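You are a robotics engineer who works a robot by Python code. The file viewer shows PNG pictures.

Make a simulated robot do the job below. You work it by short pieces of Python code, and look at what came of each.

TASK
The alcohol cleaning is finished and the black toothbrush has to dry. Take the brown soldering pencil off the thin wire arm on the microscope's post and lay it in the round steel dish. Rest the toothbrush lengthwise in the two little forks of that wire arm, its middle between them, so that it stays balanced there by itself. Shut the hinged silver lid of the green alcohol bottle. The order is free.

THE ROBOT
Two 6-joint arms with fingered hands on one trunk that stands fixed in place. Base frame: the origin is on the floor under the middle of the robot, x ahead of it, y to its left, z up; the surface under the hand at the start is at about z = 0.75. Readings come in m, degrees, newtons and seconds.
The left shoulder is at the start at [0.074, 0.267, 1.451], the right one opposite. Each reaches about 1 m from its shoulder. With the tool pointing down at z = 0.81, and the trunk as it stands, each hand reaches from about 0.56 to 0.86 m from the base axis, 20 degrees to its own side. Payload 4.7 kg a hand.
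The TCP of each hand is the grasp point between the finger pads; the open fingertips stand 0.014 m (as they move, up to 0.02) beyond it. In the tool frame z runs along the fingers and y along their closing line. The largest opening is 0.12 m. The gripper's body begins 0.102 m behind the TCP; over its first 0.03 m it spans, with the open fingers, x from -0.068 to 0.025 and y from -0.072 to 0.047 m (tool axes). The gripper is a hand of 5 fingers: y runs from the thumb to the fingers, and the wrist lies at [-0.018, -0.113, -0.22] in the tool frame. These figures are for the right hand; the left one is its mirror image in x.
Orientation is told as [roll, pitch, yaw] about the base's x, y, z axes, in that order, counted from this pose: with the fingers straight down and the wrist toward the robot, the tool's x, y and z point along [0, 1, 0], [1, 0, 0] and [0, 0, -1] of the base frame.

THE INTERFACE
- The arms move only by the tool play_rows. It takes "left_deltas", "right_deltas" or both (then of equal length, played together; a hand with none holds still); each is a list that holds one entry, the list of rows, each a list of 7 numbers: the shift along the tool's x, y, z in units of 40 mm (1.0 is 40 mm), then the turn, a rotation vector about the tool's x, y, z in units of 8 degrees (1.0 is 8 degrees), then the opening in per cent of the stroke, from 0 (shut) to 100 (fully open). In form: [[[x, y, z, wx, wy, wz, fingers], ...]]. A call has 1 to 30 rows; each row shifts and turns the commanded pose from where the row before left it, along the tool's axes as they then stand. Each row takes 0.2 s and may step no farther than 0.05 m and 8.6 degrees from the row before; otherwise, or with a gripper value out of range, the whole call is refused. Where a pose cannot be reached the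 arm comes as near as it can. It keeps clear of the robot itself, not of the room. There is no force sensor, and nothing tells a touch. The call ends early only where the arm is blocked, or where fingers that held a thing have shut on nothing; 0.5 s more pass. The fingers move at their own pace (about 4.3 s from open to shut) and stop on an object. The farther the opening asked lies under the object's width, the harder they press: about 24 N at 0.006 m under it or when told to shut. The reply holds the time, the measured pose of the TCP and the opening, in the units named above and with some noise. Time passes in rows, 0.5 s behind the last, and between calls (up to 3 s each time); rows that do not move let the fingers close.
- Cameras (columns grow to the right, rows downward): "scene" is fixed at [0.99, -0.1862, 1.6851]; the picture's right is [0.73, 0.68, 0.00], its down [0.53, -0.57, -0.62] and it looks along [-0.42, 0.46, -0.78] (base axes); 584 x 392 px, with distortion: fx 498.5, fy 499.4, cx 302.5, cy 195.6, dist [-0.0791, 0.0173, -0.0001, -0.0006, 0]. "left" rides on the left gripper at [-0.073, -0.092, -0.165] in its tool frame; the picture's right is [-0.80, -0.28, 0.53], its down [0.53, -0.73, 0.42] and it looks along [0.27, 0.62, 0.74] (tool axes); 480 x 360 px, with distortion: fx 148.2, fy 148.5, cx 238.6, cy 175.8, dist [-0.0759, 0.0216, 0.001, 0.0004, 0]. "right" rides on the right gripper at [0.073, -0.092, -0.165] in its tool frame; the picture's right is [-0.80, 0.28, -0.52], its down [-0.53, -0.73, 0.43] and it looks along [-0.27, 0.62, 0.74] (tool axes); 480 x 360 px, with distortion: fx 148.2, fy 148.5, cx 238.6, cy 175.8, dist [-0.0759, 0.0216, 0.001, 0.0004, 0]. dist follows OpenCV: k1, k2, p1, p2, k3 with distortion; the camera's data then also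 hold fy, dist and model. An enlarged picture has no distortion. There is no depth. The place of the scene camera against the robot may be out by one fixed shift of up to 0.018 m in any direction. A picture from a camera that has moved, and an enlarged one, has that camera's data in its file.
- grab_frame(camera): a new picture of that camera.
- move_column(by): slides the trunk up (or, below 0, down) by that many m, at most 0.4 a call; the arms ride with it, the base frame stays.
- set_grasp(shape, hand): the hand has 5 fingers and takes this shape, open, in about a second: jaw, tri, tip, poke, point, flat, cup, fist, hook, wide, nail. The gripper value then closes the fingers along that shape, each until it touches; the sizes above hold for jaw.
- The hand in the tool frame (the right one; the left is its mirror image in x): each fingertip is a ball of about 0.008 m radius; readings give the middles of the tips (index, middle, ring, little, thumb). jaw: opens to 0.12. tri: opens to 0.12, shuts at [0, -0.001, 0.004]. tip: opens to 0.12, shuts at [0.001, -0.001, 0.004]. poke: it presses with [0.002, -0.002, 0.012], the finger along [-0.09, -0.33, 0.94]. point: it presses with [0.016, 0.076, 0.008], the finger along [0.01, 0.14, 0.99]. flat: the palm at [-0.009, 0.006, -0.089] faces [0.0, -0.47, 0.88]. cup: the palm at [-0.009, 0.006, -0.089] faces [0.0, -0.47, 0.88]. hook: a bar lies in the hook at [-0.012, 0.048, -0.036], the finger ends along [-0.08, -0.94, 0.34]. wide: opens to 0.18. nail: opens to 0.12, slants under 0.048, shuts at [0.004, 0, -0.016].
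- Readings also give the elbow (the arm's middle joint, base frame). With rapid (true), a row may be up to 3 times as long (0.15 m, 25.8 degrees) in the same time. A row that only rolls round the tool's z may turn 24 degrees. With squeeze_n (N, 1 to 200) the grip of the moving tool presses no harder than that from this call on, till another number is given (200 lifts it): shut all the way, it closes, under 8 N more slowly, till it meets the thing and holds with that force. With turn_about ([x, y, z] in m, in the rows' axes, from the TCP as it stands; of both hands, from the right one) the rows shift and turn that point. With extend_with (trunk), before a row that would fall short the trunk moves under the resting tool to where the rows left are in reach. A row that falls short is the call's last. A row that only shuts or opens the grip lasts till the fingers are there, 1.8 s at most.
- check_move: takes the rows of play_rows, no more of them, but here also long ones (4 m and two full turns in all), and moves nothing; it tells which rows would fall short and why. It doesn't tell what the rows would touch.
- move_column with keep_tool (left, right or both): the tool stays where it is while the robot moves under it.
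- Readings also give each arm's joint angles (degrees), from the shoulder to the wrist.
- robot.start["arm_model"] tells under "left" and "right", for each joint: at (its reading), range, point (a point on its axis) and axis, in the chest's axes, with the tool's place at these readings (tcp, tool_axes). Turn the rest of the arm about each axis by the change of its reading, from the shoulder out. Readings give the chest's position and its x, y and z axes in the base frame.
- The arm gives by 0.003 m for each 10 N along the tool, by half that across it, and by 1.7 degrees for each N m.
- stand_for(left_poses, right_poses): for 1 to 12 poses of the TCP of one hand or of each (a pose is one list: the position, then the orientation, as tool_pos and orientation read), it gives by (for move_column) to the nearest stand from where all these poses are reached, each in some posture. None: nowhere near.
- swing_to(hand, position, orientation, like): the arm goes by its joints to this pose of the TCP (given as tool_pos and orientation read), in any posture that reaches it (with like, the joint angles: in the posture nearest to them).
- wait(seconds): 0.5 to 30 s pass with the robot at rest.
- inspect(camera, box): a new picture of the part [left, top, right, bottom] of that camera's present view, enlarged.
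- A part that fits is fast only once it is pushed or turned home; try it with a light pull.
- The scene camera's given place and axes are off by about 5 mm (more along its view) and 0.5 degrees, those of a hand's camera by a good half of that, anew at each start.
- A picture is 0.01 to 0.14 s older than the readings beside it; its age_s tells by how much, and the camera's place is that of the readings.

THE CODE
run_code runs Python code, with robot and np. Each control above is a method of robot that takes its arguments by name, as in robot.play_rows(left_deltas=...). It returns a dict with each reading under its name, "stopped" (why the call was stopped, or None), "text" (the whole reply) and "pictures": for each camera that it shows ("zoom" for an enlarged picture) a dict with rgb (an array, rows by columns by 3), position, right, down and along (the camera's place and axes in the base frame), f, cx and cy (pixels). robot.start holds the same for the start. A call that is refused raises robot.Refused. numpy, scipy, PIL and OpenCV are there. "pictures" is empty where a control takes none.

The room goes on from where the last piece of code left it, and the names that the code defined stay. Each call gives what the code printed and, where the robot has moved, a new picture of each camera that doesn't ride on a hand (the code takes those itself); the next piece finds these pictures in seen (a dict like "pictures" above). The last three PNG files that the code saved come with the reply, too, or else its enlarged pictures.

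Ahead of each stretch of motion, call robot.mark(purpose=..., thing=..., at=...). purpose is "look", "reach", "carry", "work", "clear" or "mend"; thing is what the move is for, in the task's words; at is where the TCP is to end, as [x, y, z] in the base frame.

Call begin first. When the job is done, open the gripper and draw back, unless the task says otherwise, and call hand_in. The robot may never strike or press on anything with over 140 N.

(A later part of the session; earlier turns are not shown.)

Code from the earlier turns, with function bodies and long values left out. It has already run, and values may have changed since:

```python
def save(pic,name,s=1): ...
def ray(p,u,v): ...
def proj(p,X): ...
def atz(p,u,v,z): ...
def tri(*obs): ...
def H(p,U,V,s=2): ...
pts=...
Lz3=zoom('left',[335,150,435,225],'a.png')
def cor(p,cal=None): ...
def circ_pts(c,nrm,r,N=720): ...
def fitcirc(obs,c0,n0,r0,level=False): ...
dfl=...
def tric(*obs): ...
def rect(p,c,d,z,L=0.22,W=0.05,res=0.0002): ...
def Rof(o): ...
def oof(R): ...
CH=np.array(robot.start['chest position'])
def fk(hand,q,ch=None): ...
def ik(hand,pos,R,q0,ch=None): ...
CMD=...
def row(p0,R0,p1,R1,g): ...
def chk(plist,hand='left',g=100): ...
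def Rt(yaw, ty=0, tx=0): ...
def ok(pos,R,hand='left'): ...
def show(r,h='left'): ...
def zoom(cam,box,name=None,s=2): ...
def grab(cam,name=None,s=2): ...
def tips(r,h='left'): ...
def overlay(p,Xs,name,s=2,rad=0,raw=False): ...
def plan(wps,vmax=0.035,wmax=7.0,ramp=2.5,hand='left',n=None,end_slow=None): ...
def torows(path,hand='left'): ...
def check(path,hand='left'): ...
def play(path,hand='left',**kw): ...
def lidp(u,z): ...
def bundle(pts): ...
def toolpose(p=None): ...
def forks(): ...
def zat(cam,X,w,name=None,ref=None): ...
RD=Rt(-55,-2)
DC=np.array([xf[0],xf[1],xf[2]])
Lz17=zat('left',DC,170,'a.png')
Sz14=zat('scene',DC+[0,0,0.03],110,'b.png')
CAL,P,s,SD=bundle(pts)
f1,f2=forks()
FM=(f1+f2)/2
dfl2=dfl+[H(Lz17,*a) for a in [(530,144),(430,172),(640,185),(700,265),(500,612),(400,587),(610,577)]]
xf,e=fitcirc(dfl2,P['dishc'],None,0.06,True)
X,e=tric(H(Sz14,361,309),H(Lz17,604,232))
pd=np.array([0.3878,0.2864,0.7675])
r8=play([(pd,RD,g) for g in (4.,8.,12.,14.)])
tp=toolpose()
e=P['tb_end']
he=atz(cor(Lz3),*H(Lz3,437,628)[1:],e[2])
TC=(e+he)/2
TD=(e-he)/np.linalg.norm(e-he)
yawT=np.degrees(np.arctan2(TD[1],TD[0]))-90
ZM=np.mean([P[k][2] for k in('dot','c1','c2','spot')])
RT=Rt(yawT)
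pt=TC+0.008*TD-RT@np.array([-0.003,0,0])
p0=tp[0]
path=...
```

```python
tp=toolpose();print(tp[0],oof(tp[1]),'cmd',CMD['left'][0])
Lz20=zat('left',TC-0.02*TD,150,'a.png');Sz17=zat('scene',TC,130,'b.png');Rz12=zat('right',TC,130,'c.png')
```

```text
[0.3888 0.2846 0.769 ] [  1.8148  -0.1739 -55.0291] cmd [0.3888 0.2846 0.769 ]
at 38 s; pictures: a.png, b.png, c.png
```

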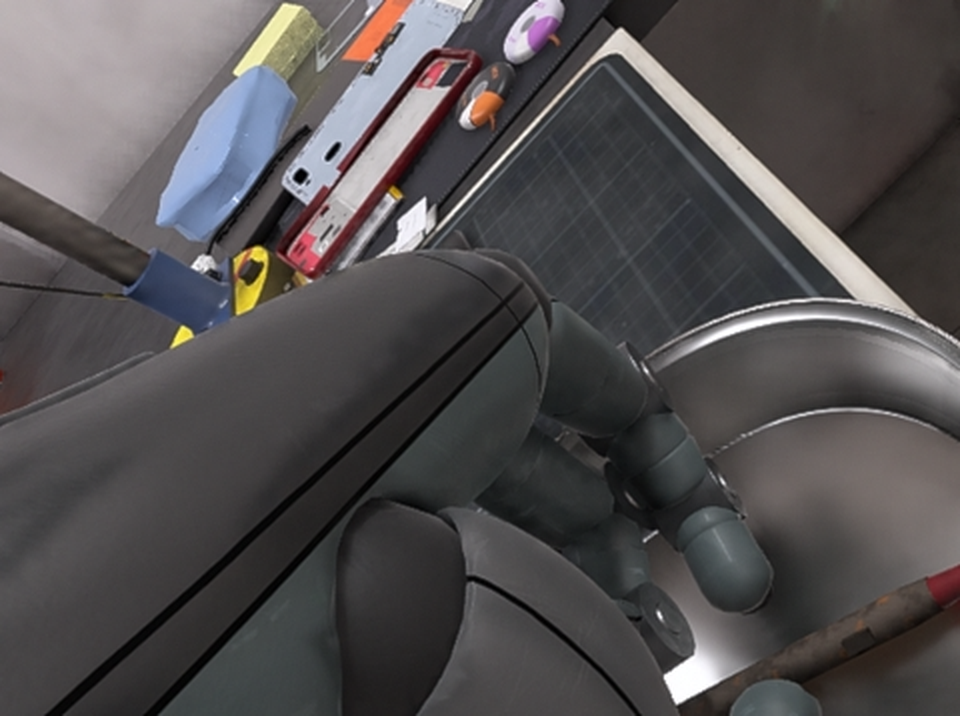

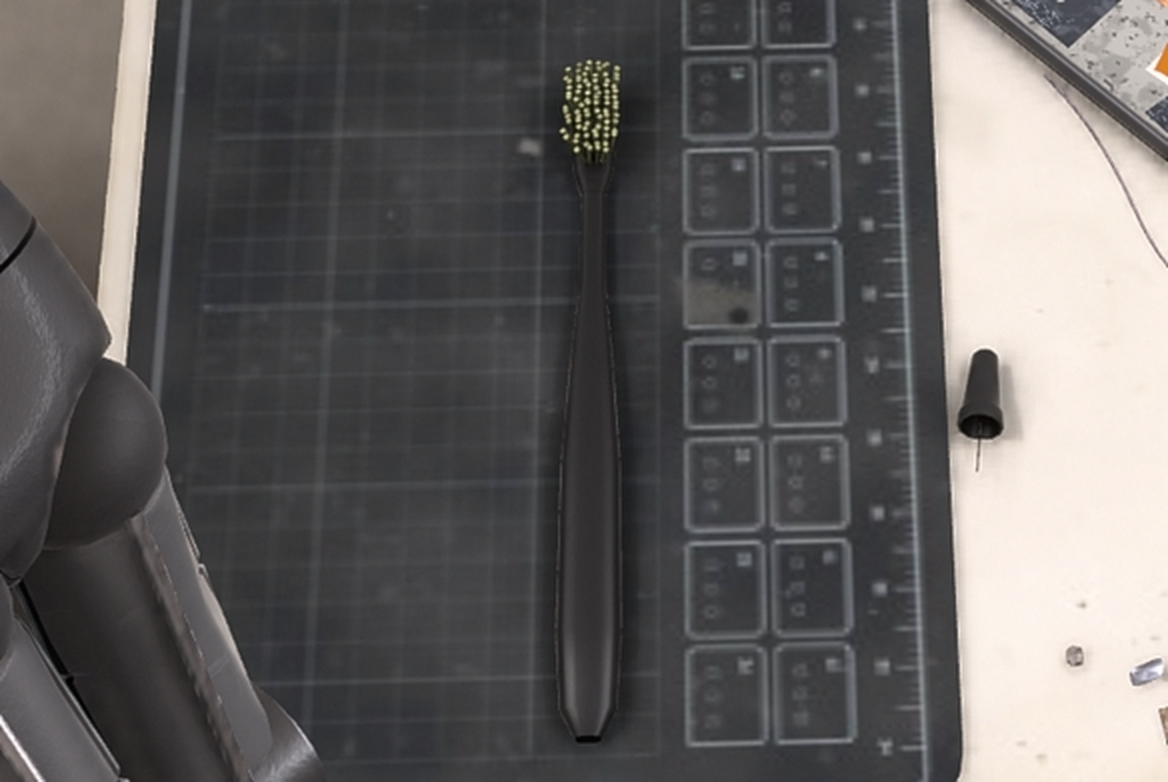

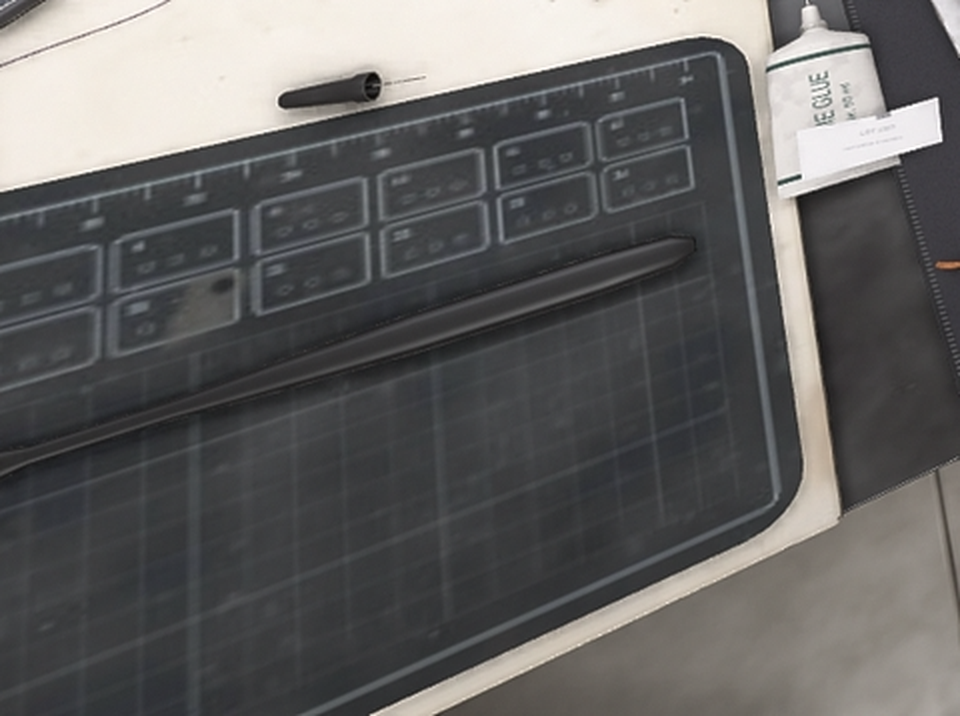

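```python
def joints(path,q):
    out=[]
    for p,R,g in path:
        q,e=ik('left',p-[0.004,0.001,-0.001],R,q,CH+[0,0,-0.09]);out.append(np.r_[np.round(q),round(e,1)])
    return np.array(out)
path=plan([(p0+[0,0,0.03],RD,14,2),(p0+[0.012,-0.008,0.056],Rt(-60,-2,-1),16,1.5),(pt+[-0.05,0.033,0.064],Rt(-110,-1,-5),20),(pt+[-0.005,0.004,0.04],Rt(yawT+3,0,-1.5),20),(pt+[0,0,0.024],RT,20,1.3)],vmax=0.03,ramp=2.5)
print(len(path),check(path));print(joints(path,r8['left_joint angles']))
robot.mark(purpose='reach',thing='black toothbrush',at=[float(a) for a in pt])
r9=play(path)
tp=toolpose();print(tp[0],oof(tp[1]),'cmd',CMD['left'][0])
Lz20=zat('left',TC-0.02*TD,150,'a.png');Sz18=zat('scene',TC,130,'b.png');Rz13=zat('right',TC,130,'c.png')
```

```text
18 every row is in reach
[[ -13.   18.    0.  115.   46.  -77.  -52.    0.]
 [ -13.   18.    0.  117.   46.  -78.  -51.    0.]
 [ -12.   19.    0.  119.   46.  -79.  -49.    0.]
 [ -11.   20.    0.  121.   48.  -82.  -48.    0.]
 [  -8.   21.    0.  120.   51.  -84.  -50.    0.]
 [  -5.   20.    0.  117.   53.  -88.  -55.    0.]
 [  -1.   19.    0.  113.   55.  -92.  -61.    0.]
 [   3.   18.    0.  109.   57.  -96.  -66.    0.]
 [   7.   16.    0.  104.   57. -100.  -72.    0.]
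 [  11.   14.    0.   99.   57. -103.  -78.    0.]
 [  15.   13.    0.   93.   57. -106.  -84.    0.]
 [  19.   11.    0.   87.   56. -109.  -90.    0.]
 [  23.    9.    0.   81.   52. -112.  -97.    0.]
 [  27.    7.    0.   74.   48. -114. -104.    0.]
 [  31.    6.    0.   68.   43. -115. -112.    0.]
 [  32.    4.    0.   63.   39. -115. -117.    0.]
 [  33.    4.    0.   61.   38. -114. -119.    0.]
 [  33.    4.    0.   61.   37. -113. -120.    0.]]
t 41.7 stopped None
  tool_pos [0.5725, 0.1614, 0.7726]
  orientation [-0.2, 0.0, -135.3]
  gripper_width 0.0237
  fingertips [[-0.0032, 0.0199, -0.0151], [0.01, -0.0049, -0.0552], [0.0288, -0.0093, -0.0655], [0.043, -0.0095, -0.074], [-0.0037, -0.0215, -0.0167]]
  joint angles [33.2, 3.6, 0.0, 60.0, 36.7, -113.0, -120.8]
  chest [0.0071, -0.0009, 1.3605]
  err mm [ 1.0045 -0.2919 -5.3019] deg [ 0.1418  0.1411 -0.315 ]
[0.5699 0.1618 0.7736] [  -0.3116   -0.1338 -135.2608] cmd [0.5715 0.1617 0.7779]
at 42 s; pictures: scene, a.png, b.png, c.png
```

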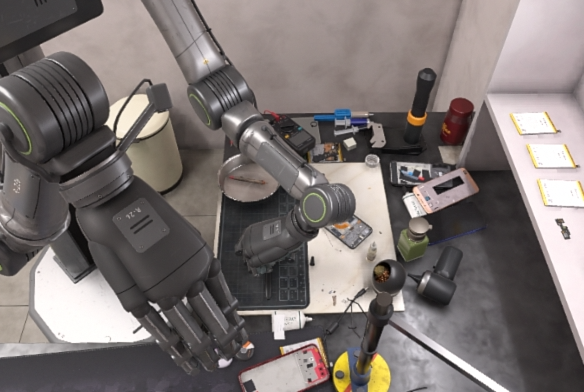

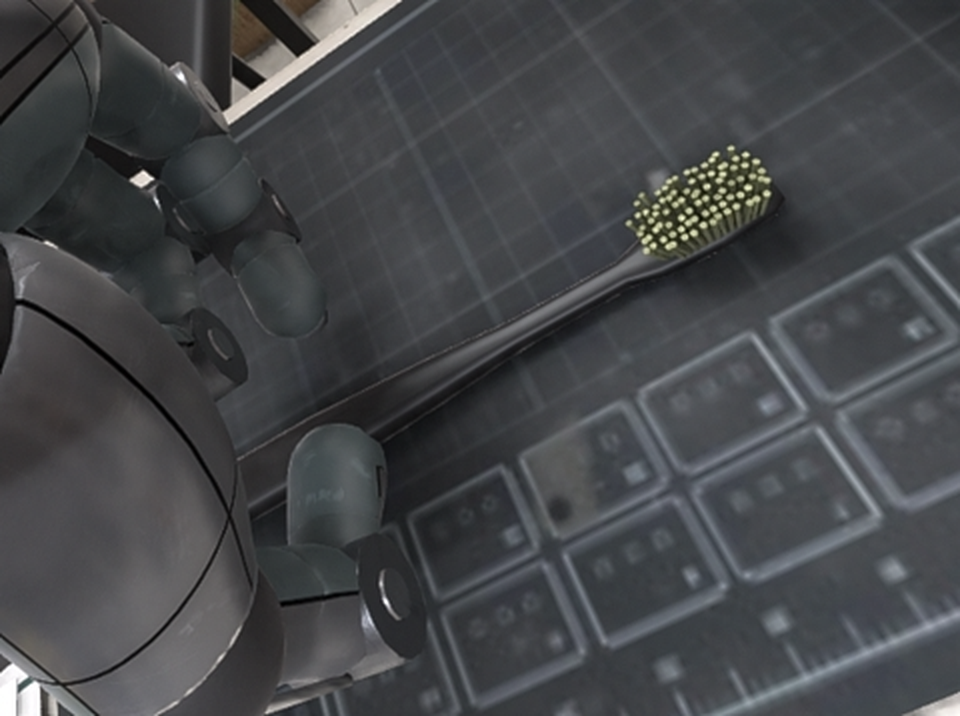

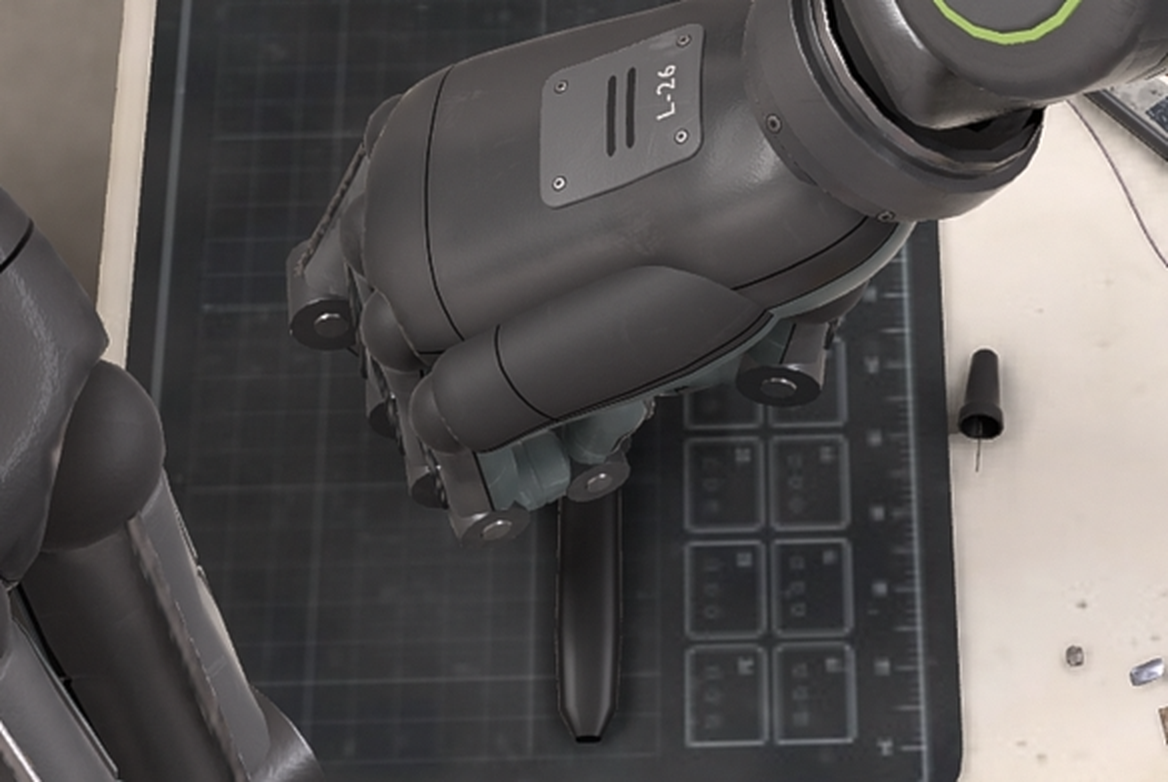

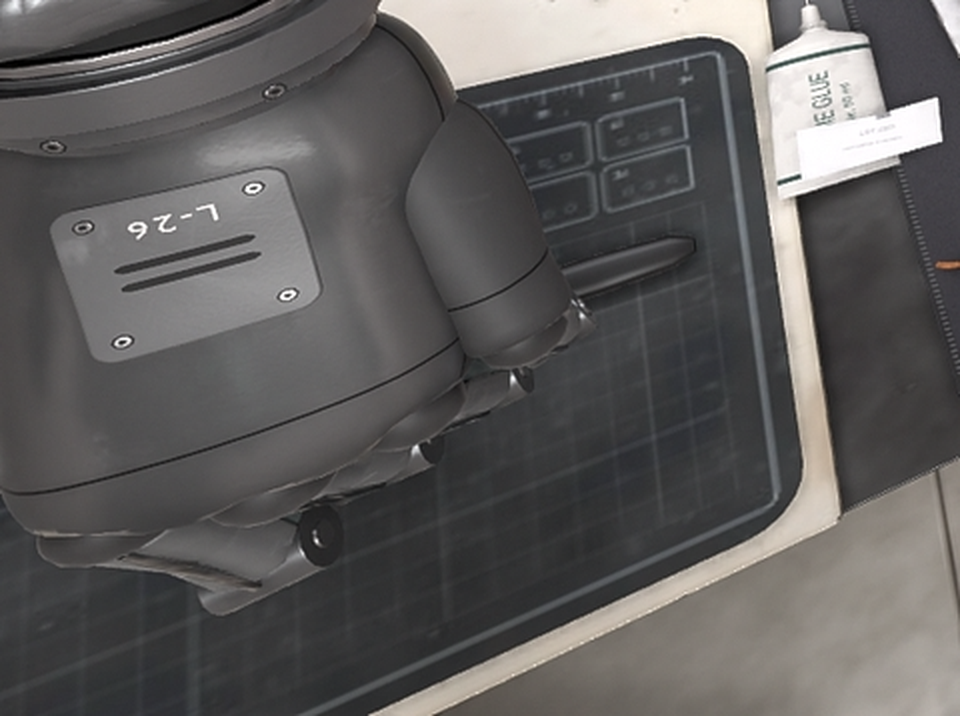

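```python
Lz21=zoom('left',[235,170,335,245],'a.png')
tp=toolpose(Lz21);print(tp[0],oof(tp[1]))
pts['dot']+=[H(Lz20,560,510),H(Rz12,222,286)]
pts['tb_end'].append(H(Rz12,695,244));pts['needle'].append(H(Rz12,425,78))
CAL,P,s,SD=bundle(pts);f1,f2=forks();FM=(f1+f2)/2
e=P['tb_end'];he=atz(cor(Lz3),*H(Lz3,437,628)[1:],e[2]);TC=(e+he)/2;TD=(e-he)/np.linalg.norm(e-he)
ZM=np.mean([P[k][2] for k in('dot','c1','c2','spot')]);print(e,he,TC,ZM,SD['dot'])
print('TC in tool',tp[1].T@(TC-tp[0]))
im=np.vstack([rect(q,TC,TD[:2],e[2]) for q in (Sz17,Lz21,Rz12)])
im=(255*(im/255.)**0.55).astype('u1')
for k in range(0,1100,50): im[:8,k]=255
im[[125,375,625],::6]=[255,0,0]
save(im,'b.png')
```

```text
[0.5699 0.1618 0.7736] [  -0.3116   -0.1338 -135.2608]
shots [[0.2, -0.2, -0.3, -0.1, 0.7, -0.0], [0.1, 1.1, 0.3, -1.1, 0.4, -1.0], [0.5, -0.7, 0.2, 1.0, 1.3, 0.2], [0.4, -1.1, -0.0, 0.7, 0.1, -0.4], [0.2, 1.0, 0.4, -0.5, -0.1, 0.5], [-0.3, 0.0, 0.1, -0.0, -0.4, -0.0], [-0.2, -0.2, 0.1, 0.1, -0.1, 0.0], [-0.8, -0.4, -0.8, -0.0, -1.7, 0.8], [-0.2, 0.3, -0.1, -0.2, -0.1, 0.0]]
scene [-0.0045  0.0017  0.0091] [-0.2169  0.2583 -0.5471]
left [ 0.0028 -0.0012  0.0041] [0.0375 0.0941 0.1761]
right [-0.0031  0.0009 -0.0042] [-0.1502 -0.0338  0.0604]
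f1 [0.7908 0.1504 0.9238] f2 [0.8239 0.1131 0.9234] mid [0.8074 0.1317 0.9236] yaw 41.59917959179952 pencil [0.8075 0.1312 0.9225] 41.37313353452281 [0.0004 0.0005 0.0017]
[0.6277 0.1063 0.7601] [0.5005 0.2335 0.7601] [0.5641 0.1699 0.7601] 0.7577364551985818 [0.0004 0.0004 0.0017]
TC in tool [-0.0098 -0.0016  0.0136]
at 42 s; pictures: a.png, b.png
```

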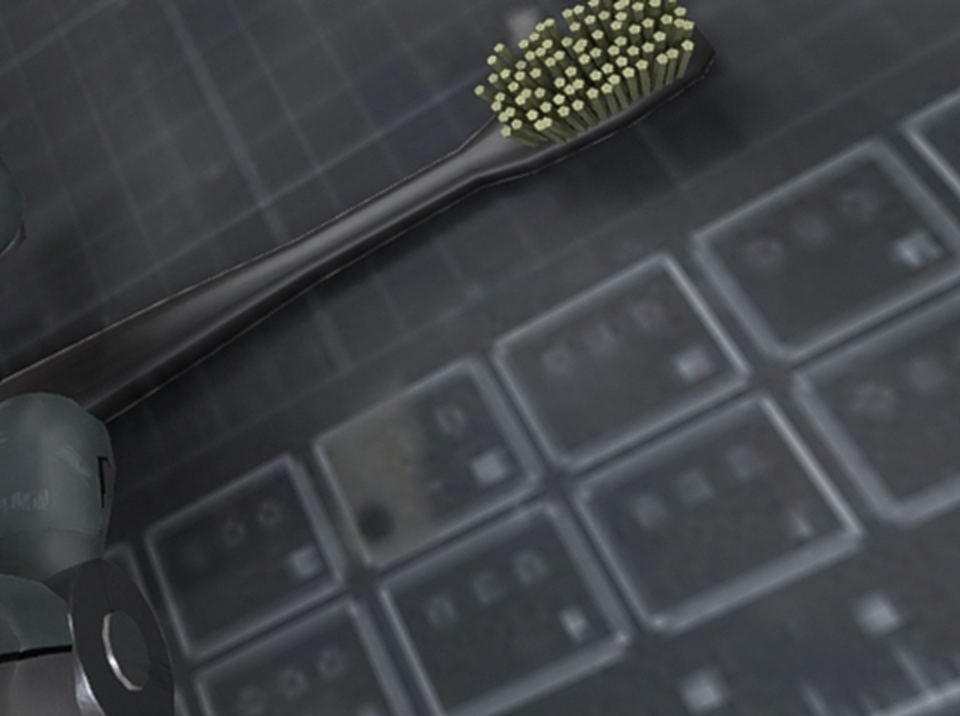

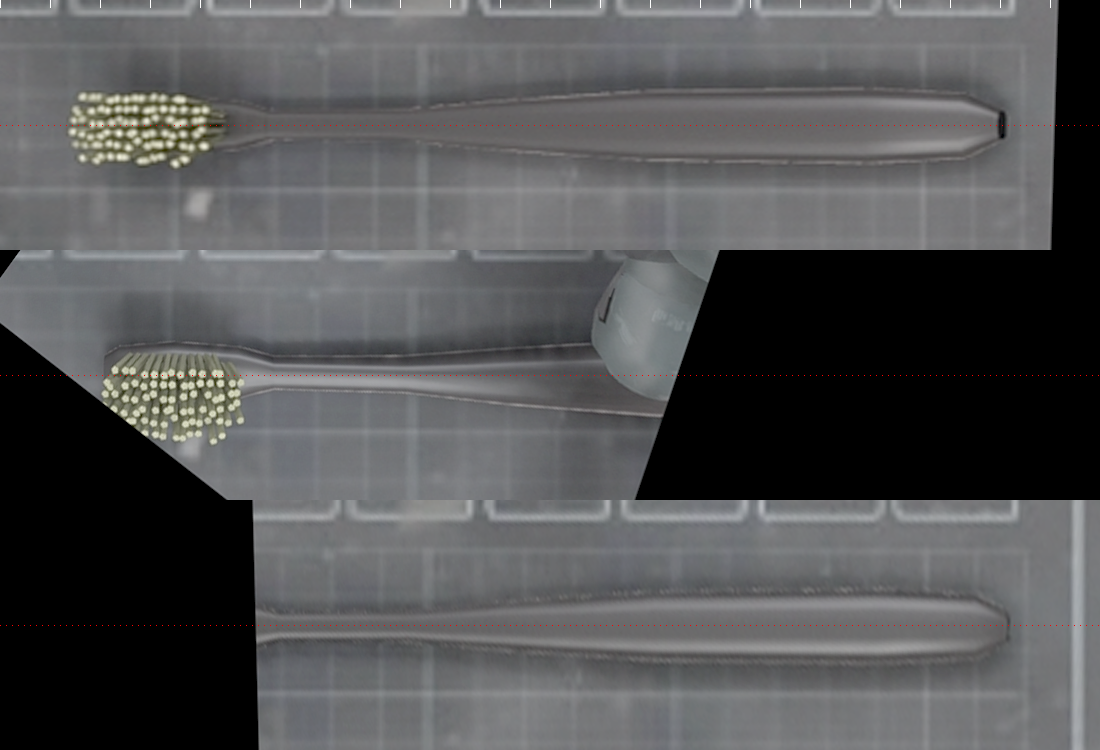

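```python
CMD['left'][0]=tp[0]
pt=TC+0.008*TD-RT@np.array([-0.0038,-0.001,0]);pt[2]=0.7530;print(pt,pt-tp[0])
robot.mark(purpose='reach',thing='black toothbrush',at=[float(a) for a in pt])
path=plan([(pt,RT,20)],vmax=0.008,ramp=1.5)
r10=play(path)
Lz22=zoom('left',[205,170,305,245],'c.png');print(toolpose(Lz22)[0])
r11=play([(pt,RT,0.)]*2,squeeze_n=5)
tp=toolpose();print(tp[0],oof(tp[1]),'cmd',CMD['left'][0])
Lz23=zoom('left',[205,155,335,252],'a.png');Sz19=zat('scene',TC,130,'b.png')
```

```text
[0.5717 0.1609 0.753 ] [ 0.0018 -0.0009 -0.0206]
t 43.2 stopped None
  tool_pos [0.5721, 0.1611, 0.7536]
  orientation [-0.2, 0.0, -135.3]
  gripper_width 0.0245
  fingertips [[-0.0032, 0.0199, -0.0151], [0.01, -0.0049, -0.0552], [0.0288, -0.0093, -0.0655], [0.043, -0.0095, -0.074], [-0.0037, -0.0215, -0.0167]]
  joint angles [33.8, 3.5, 0.0, 55.3, 35.7, -109.6, -123.2]
  chest [0.0066, -0.0011, 1.3605]
  err mm [0.3824 0.2329 0.6   ] deg [ 0.1418  0.1411 -0.315 ]
[0.5726 0.1604 0.7536]
t 45.3 stopped None
  tool_pos [0.5724, 0.1609, 0.7539]
  orientation [-0.3, 0.0, -135.2]
  gripper_width 0.006
  fingertips [[-0.0037, 0.0107, -0.015], [0.0101, -0.0047, -0.0653], [0.0305, -0.0089, -0.0738], [0.0432, -0.0093, -0.0813], [-0.0032, -0.0141, -0.0176]]
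  joint angles [33.8, 3.4, 0.0, 55.3, 35.7, -109.6, -123.1]
  chest [0.0067, -0.0012, 1.3605]
  err mm [0.6824 0.0329 0.9   ] deg [ 0.2125  0.2118 -0.215 ]
[0.5729 0.1601 0.7539] [  -0.1718   -0.0112 -135.1657] cmd [0.5717 0.1609 0.753 ]
at 45 s; pictures: scene, c.png, a.png, b.png
```

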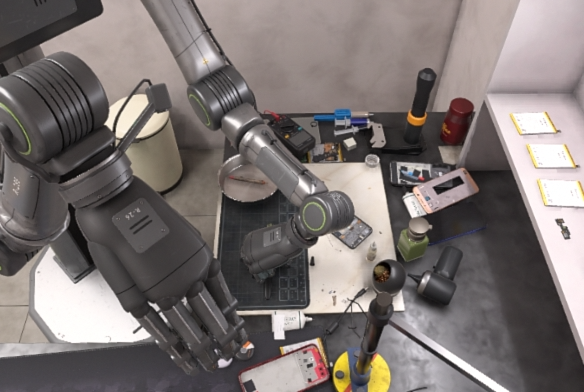

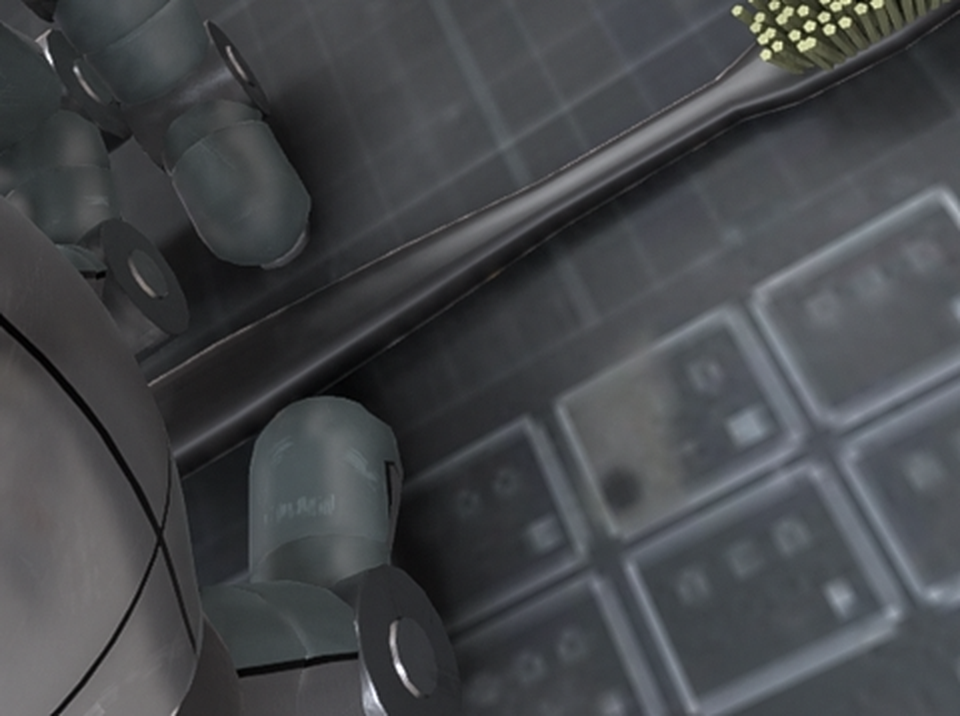

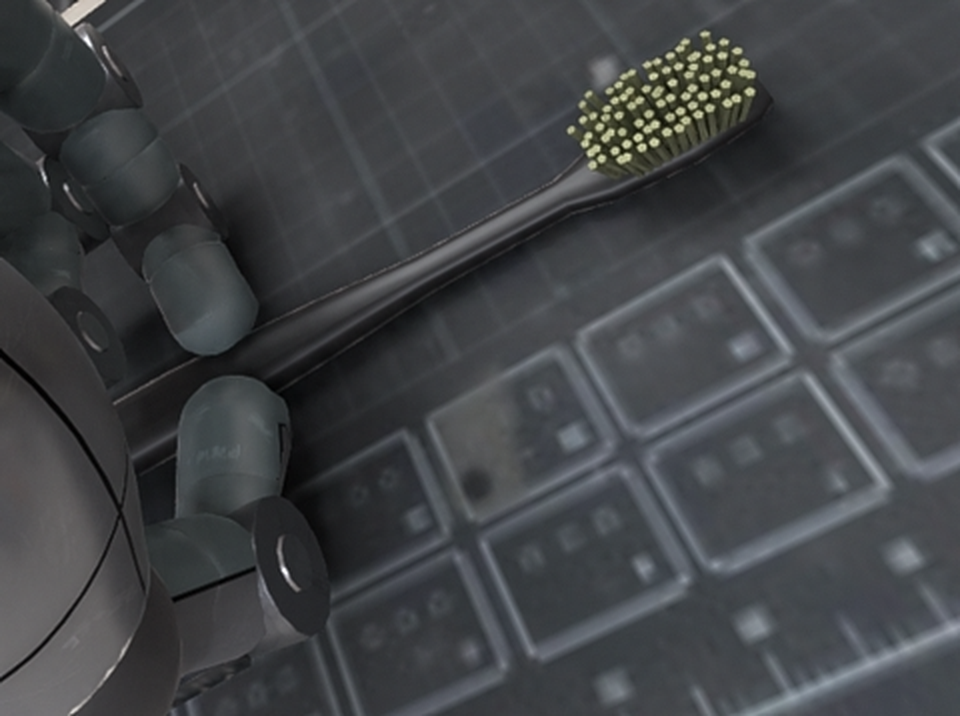

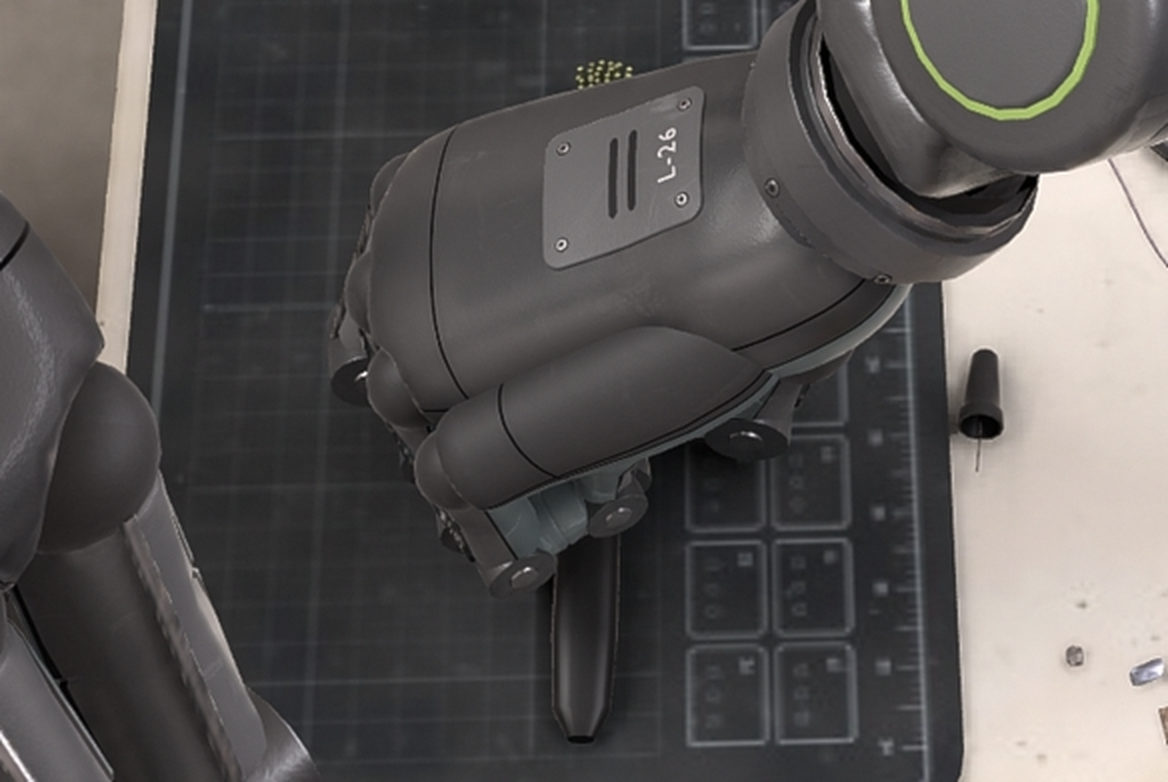

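```python
robot.mark(purpose='carry',thing='black toothbrush',at=[0.803,0.137,0.917])
p0=CMD['left'][0].copy()
r12=play([(p0+[0,0,z],RT,0.) for z in (0.004,0.011,0.016)])
tp=toolpose();print(tp[0],oof(tp[1]),'cmd',CMD['left'][0])
Lz24=zoom('left',[205,155,335,252],'a.png');Sz20=zat('scene',TC,130,'b.png');Lz25=zoom('left',[215,190,265,228],'c.png')
```

```text
t 46.3 stopped None
  tool_pos [0.5719, 0.1618, 0.7689]
  orientation [-0.2, 0.2, -135.4]
  gripper_width 0.0054
  fingertips [[-0.0037, 0.0107, -0.015], [0.01, -0.0039, -0.0679], [0.0293, -0.0062, -0.0756], [0.0437, -0.0068, -0.0821], [-0.0032, -0.0141, -0.0176]]
  joint angles [33.3, 3.6, 0.0, 58.9, 36.4, -112.1, -121.4]
  chest [0.007, -0.001, 1.3605]
  err mm [ 0.1824  0.9329 -0.1   ] deg [ 0.2828 -0.001  -0.4147]
[0.5727 0.1623 0.7683] [  -0.2865    0.1438 -135.1845] cmd [0.5717 0.1609 0.769 ]
at 46 s; pictures: scene, a.png, b.png, c.png
```

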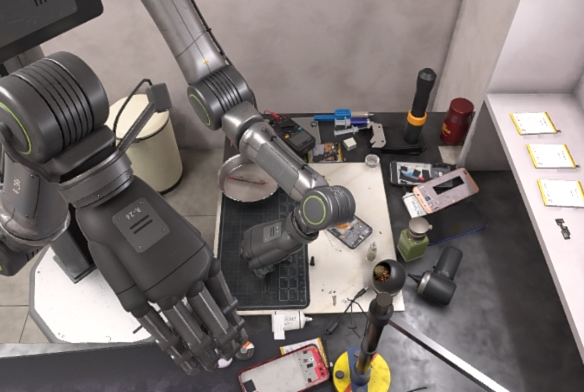

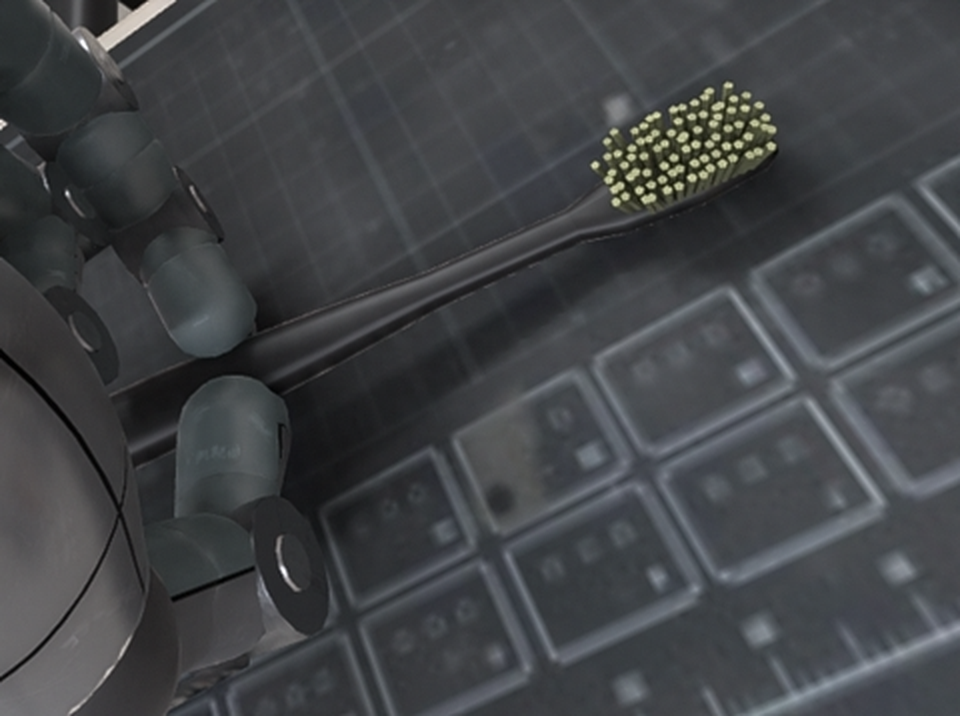

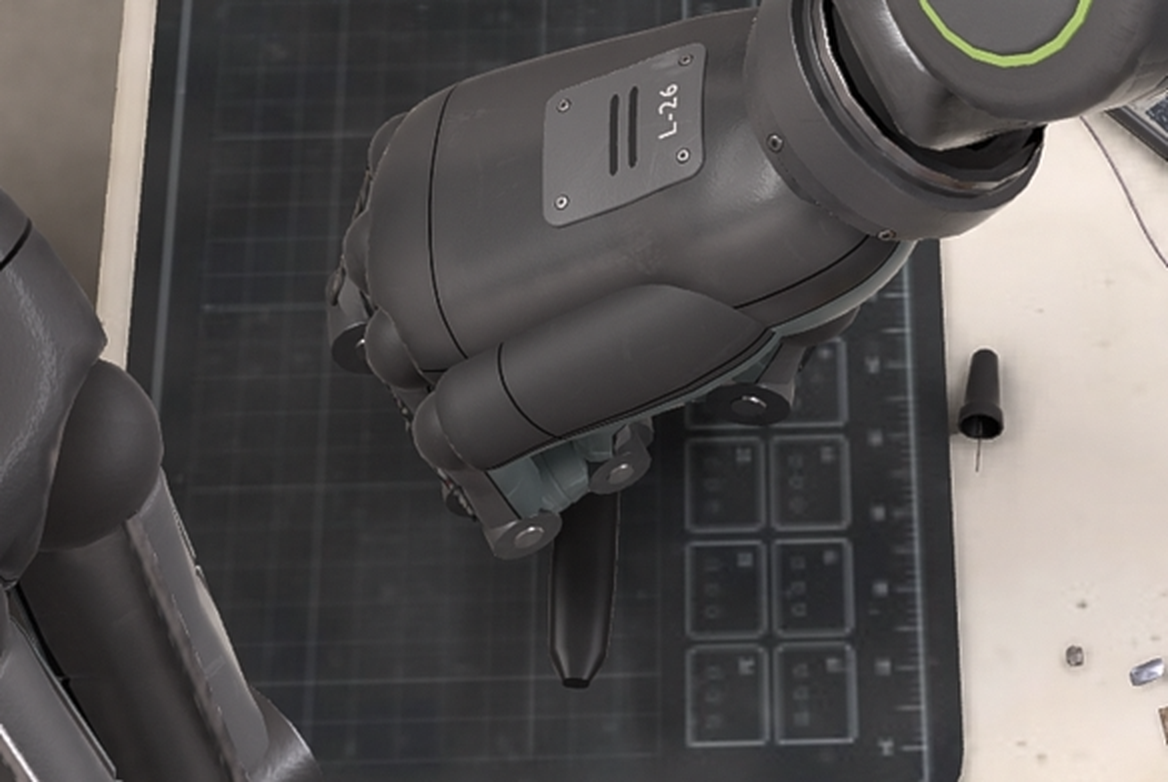

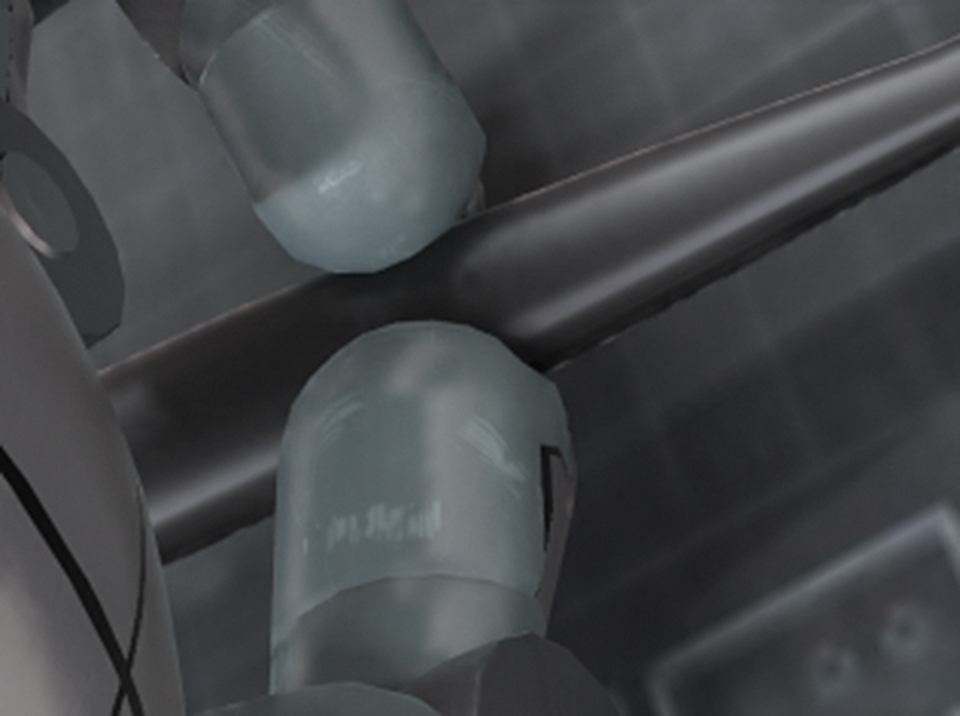

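```python
Rz14=zat('right',P['tb_end']+[0,0,0.015],50,'a.png');Lz26=zoom('left',[205,155,335,252],'b.png');Sz21=zat('scene',P['tb_end']+[0,0,0.015],60,'c.png')
tp=toolpose(Lz26);print(tp[0],oof(tp[1]))
```

```text
[0.5727 0.1623 0.7683] [  -0.2865    0.1438 -135.1845]
at 46 s; pictures: a.png, b.png, c.png
```

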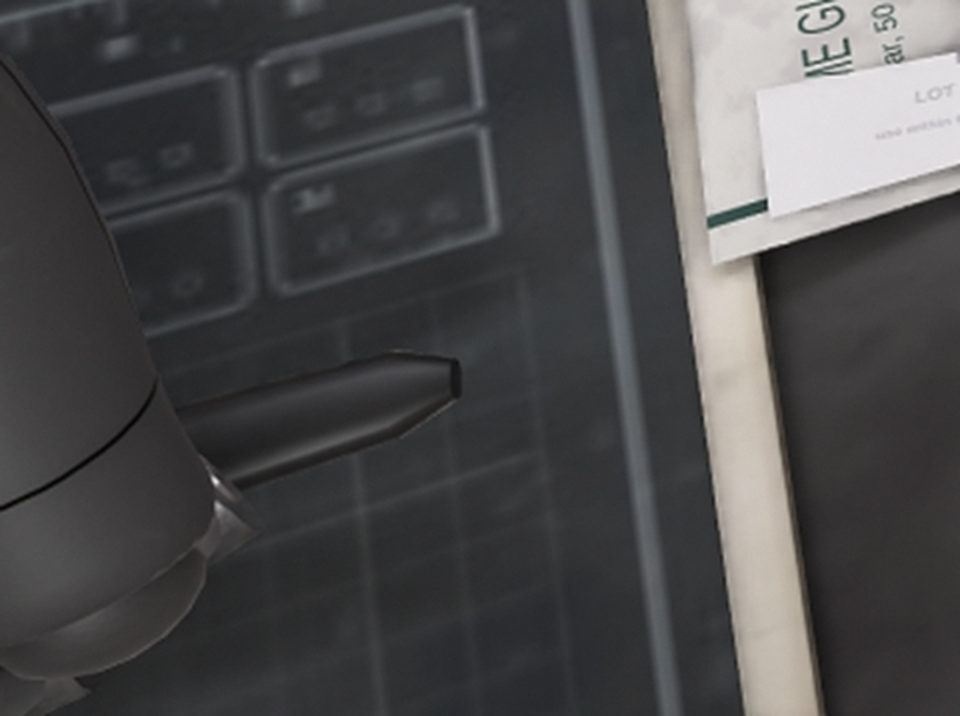

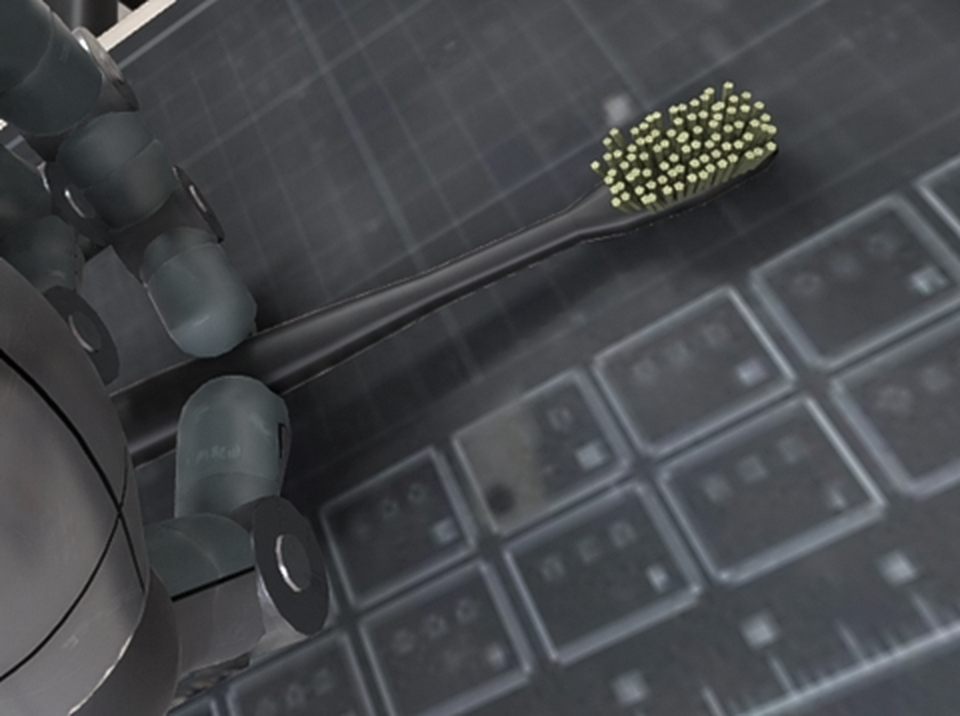

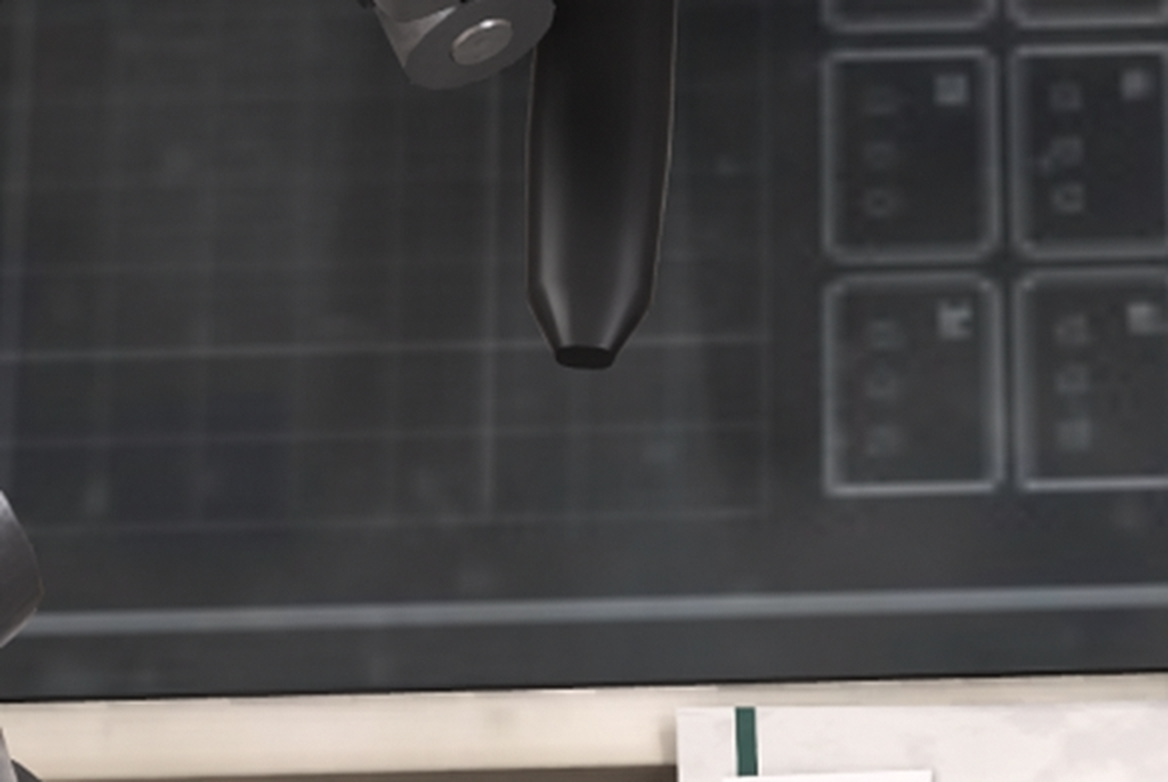

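```python
E,err=tric(H(Sz21,585,357),H(Rz14,455,378));print(E,err,tp[1].T@(E-tp[0]))
# head end: point on the left camera ray 0.18 from the handle end
o,d=ray(cor(Lz26),*H(Lz26,772,140)[1:])
for z in (0.76,0.764,0.768,0.772,0.776):
    X=o+d*(z-o[2])/d[2];m=E+(X-E)*0.082/0.18;print(z,X,np.linalg.norm(X-E),'at pinch, tool',tp[1].T@(m-tp[0]))
```

```text
[0.626  0.1063 0.7839] [0.0002, 0.0002] [ 0.0771  0.0016 -0.016 ]
0.76 [0.507  0.2373 0.76  ] 0.17856679580270102 at pinch, tool [-0.0033 -0.0019 -0.0047]
0.764 [0.5088 0.2383 0.764 ] 0.17758266579549162 at pinch, tool [-0.0031 -0.0028 -0.0065]
0.768 [0.5106 0.2392 0.768 ] 0.17670701104644543 at pinch, tool [-0.0028 -0.0037 -0.0083]
0.772 [0.5124 0.2402 0.772 ] 0.17594145119627008 at pinch, tool [-0.0025 -0.0046 -0.0101]
0.776 [0.5142 0.2411 0.776 ] 0.17528742875424913 at pinch, tool [-0.0023 -0.0055 -0.012 ]
at 46 s; pictures: none, as the robot has not moved
```

```python
p0=CMD['left'][0].copy()
r13=play([(p0+[0,0,z],RT,0.) for z in (0.004,0.009)])
tp=toolpose();print(tp[0],oof(tp[1]),'cmd',CMD['left'][0])
Rz15=zat('right',P['tb_end']+[0,0,0.025],50,'a.png');Lz27=zoom('left',[205,155,335,252],'b.png');Sz22=zat('scene',P['tb_end']+[0,0,0.025],60,'c.png')
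```

```text
t 47.1 stopped None
  tool_pos [0.5729, 0.1618, 0.7782]
  orientation [-0.2, 0.1, -135.4]
  gripper_width 0.0054
  fingertips [[-0.0037, 0.0107, -0.015], [0.01, -0.0039, -0.0679], [0.0293, -0.0062, -0.0756], [0.0437, -0.0068, -0.0821], [-0.0021, -0.0139, -0.0171]]
  joint angles [33.4, 3.8, 0.0, 60.5, 36.9, -113.5, -120.4]
  chest [0.0071, -0.0009, 1.3605]
  err mm [1.1824 0.9329 0.2   ] deg [ 0.2124  0.07   -0.4148]
[0.5718 0.1624 0.7776] [  -0.2475   -0.0272 -135.3105] cmd [0.5717 0.1609 0.778 ]
at 47 s; pictures: scene, a.png, b.png, c.png
```

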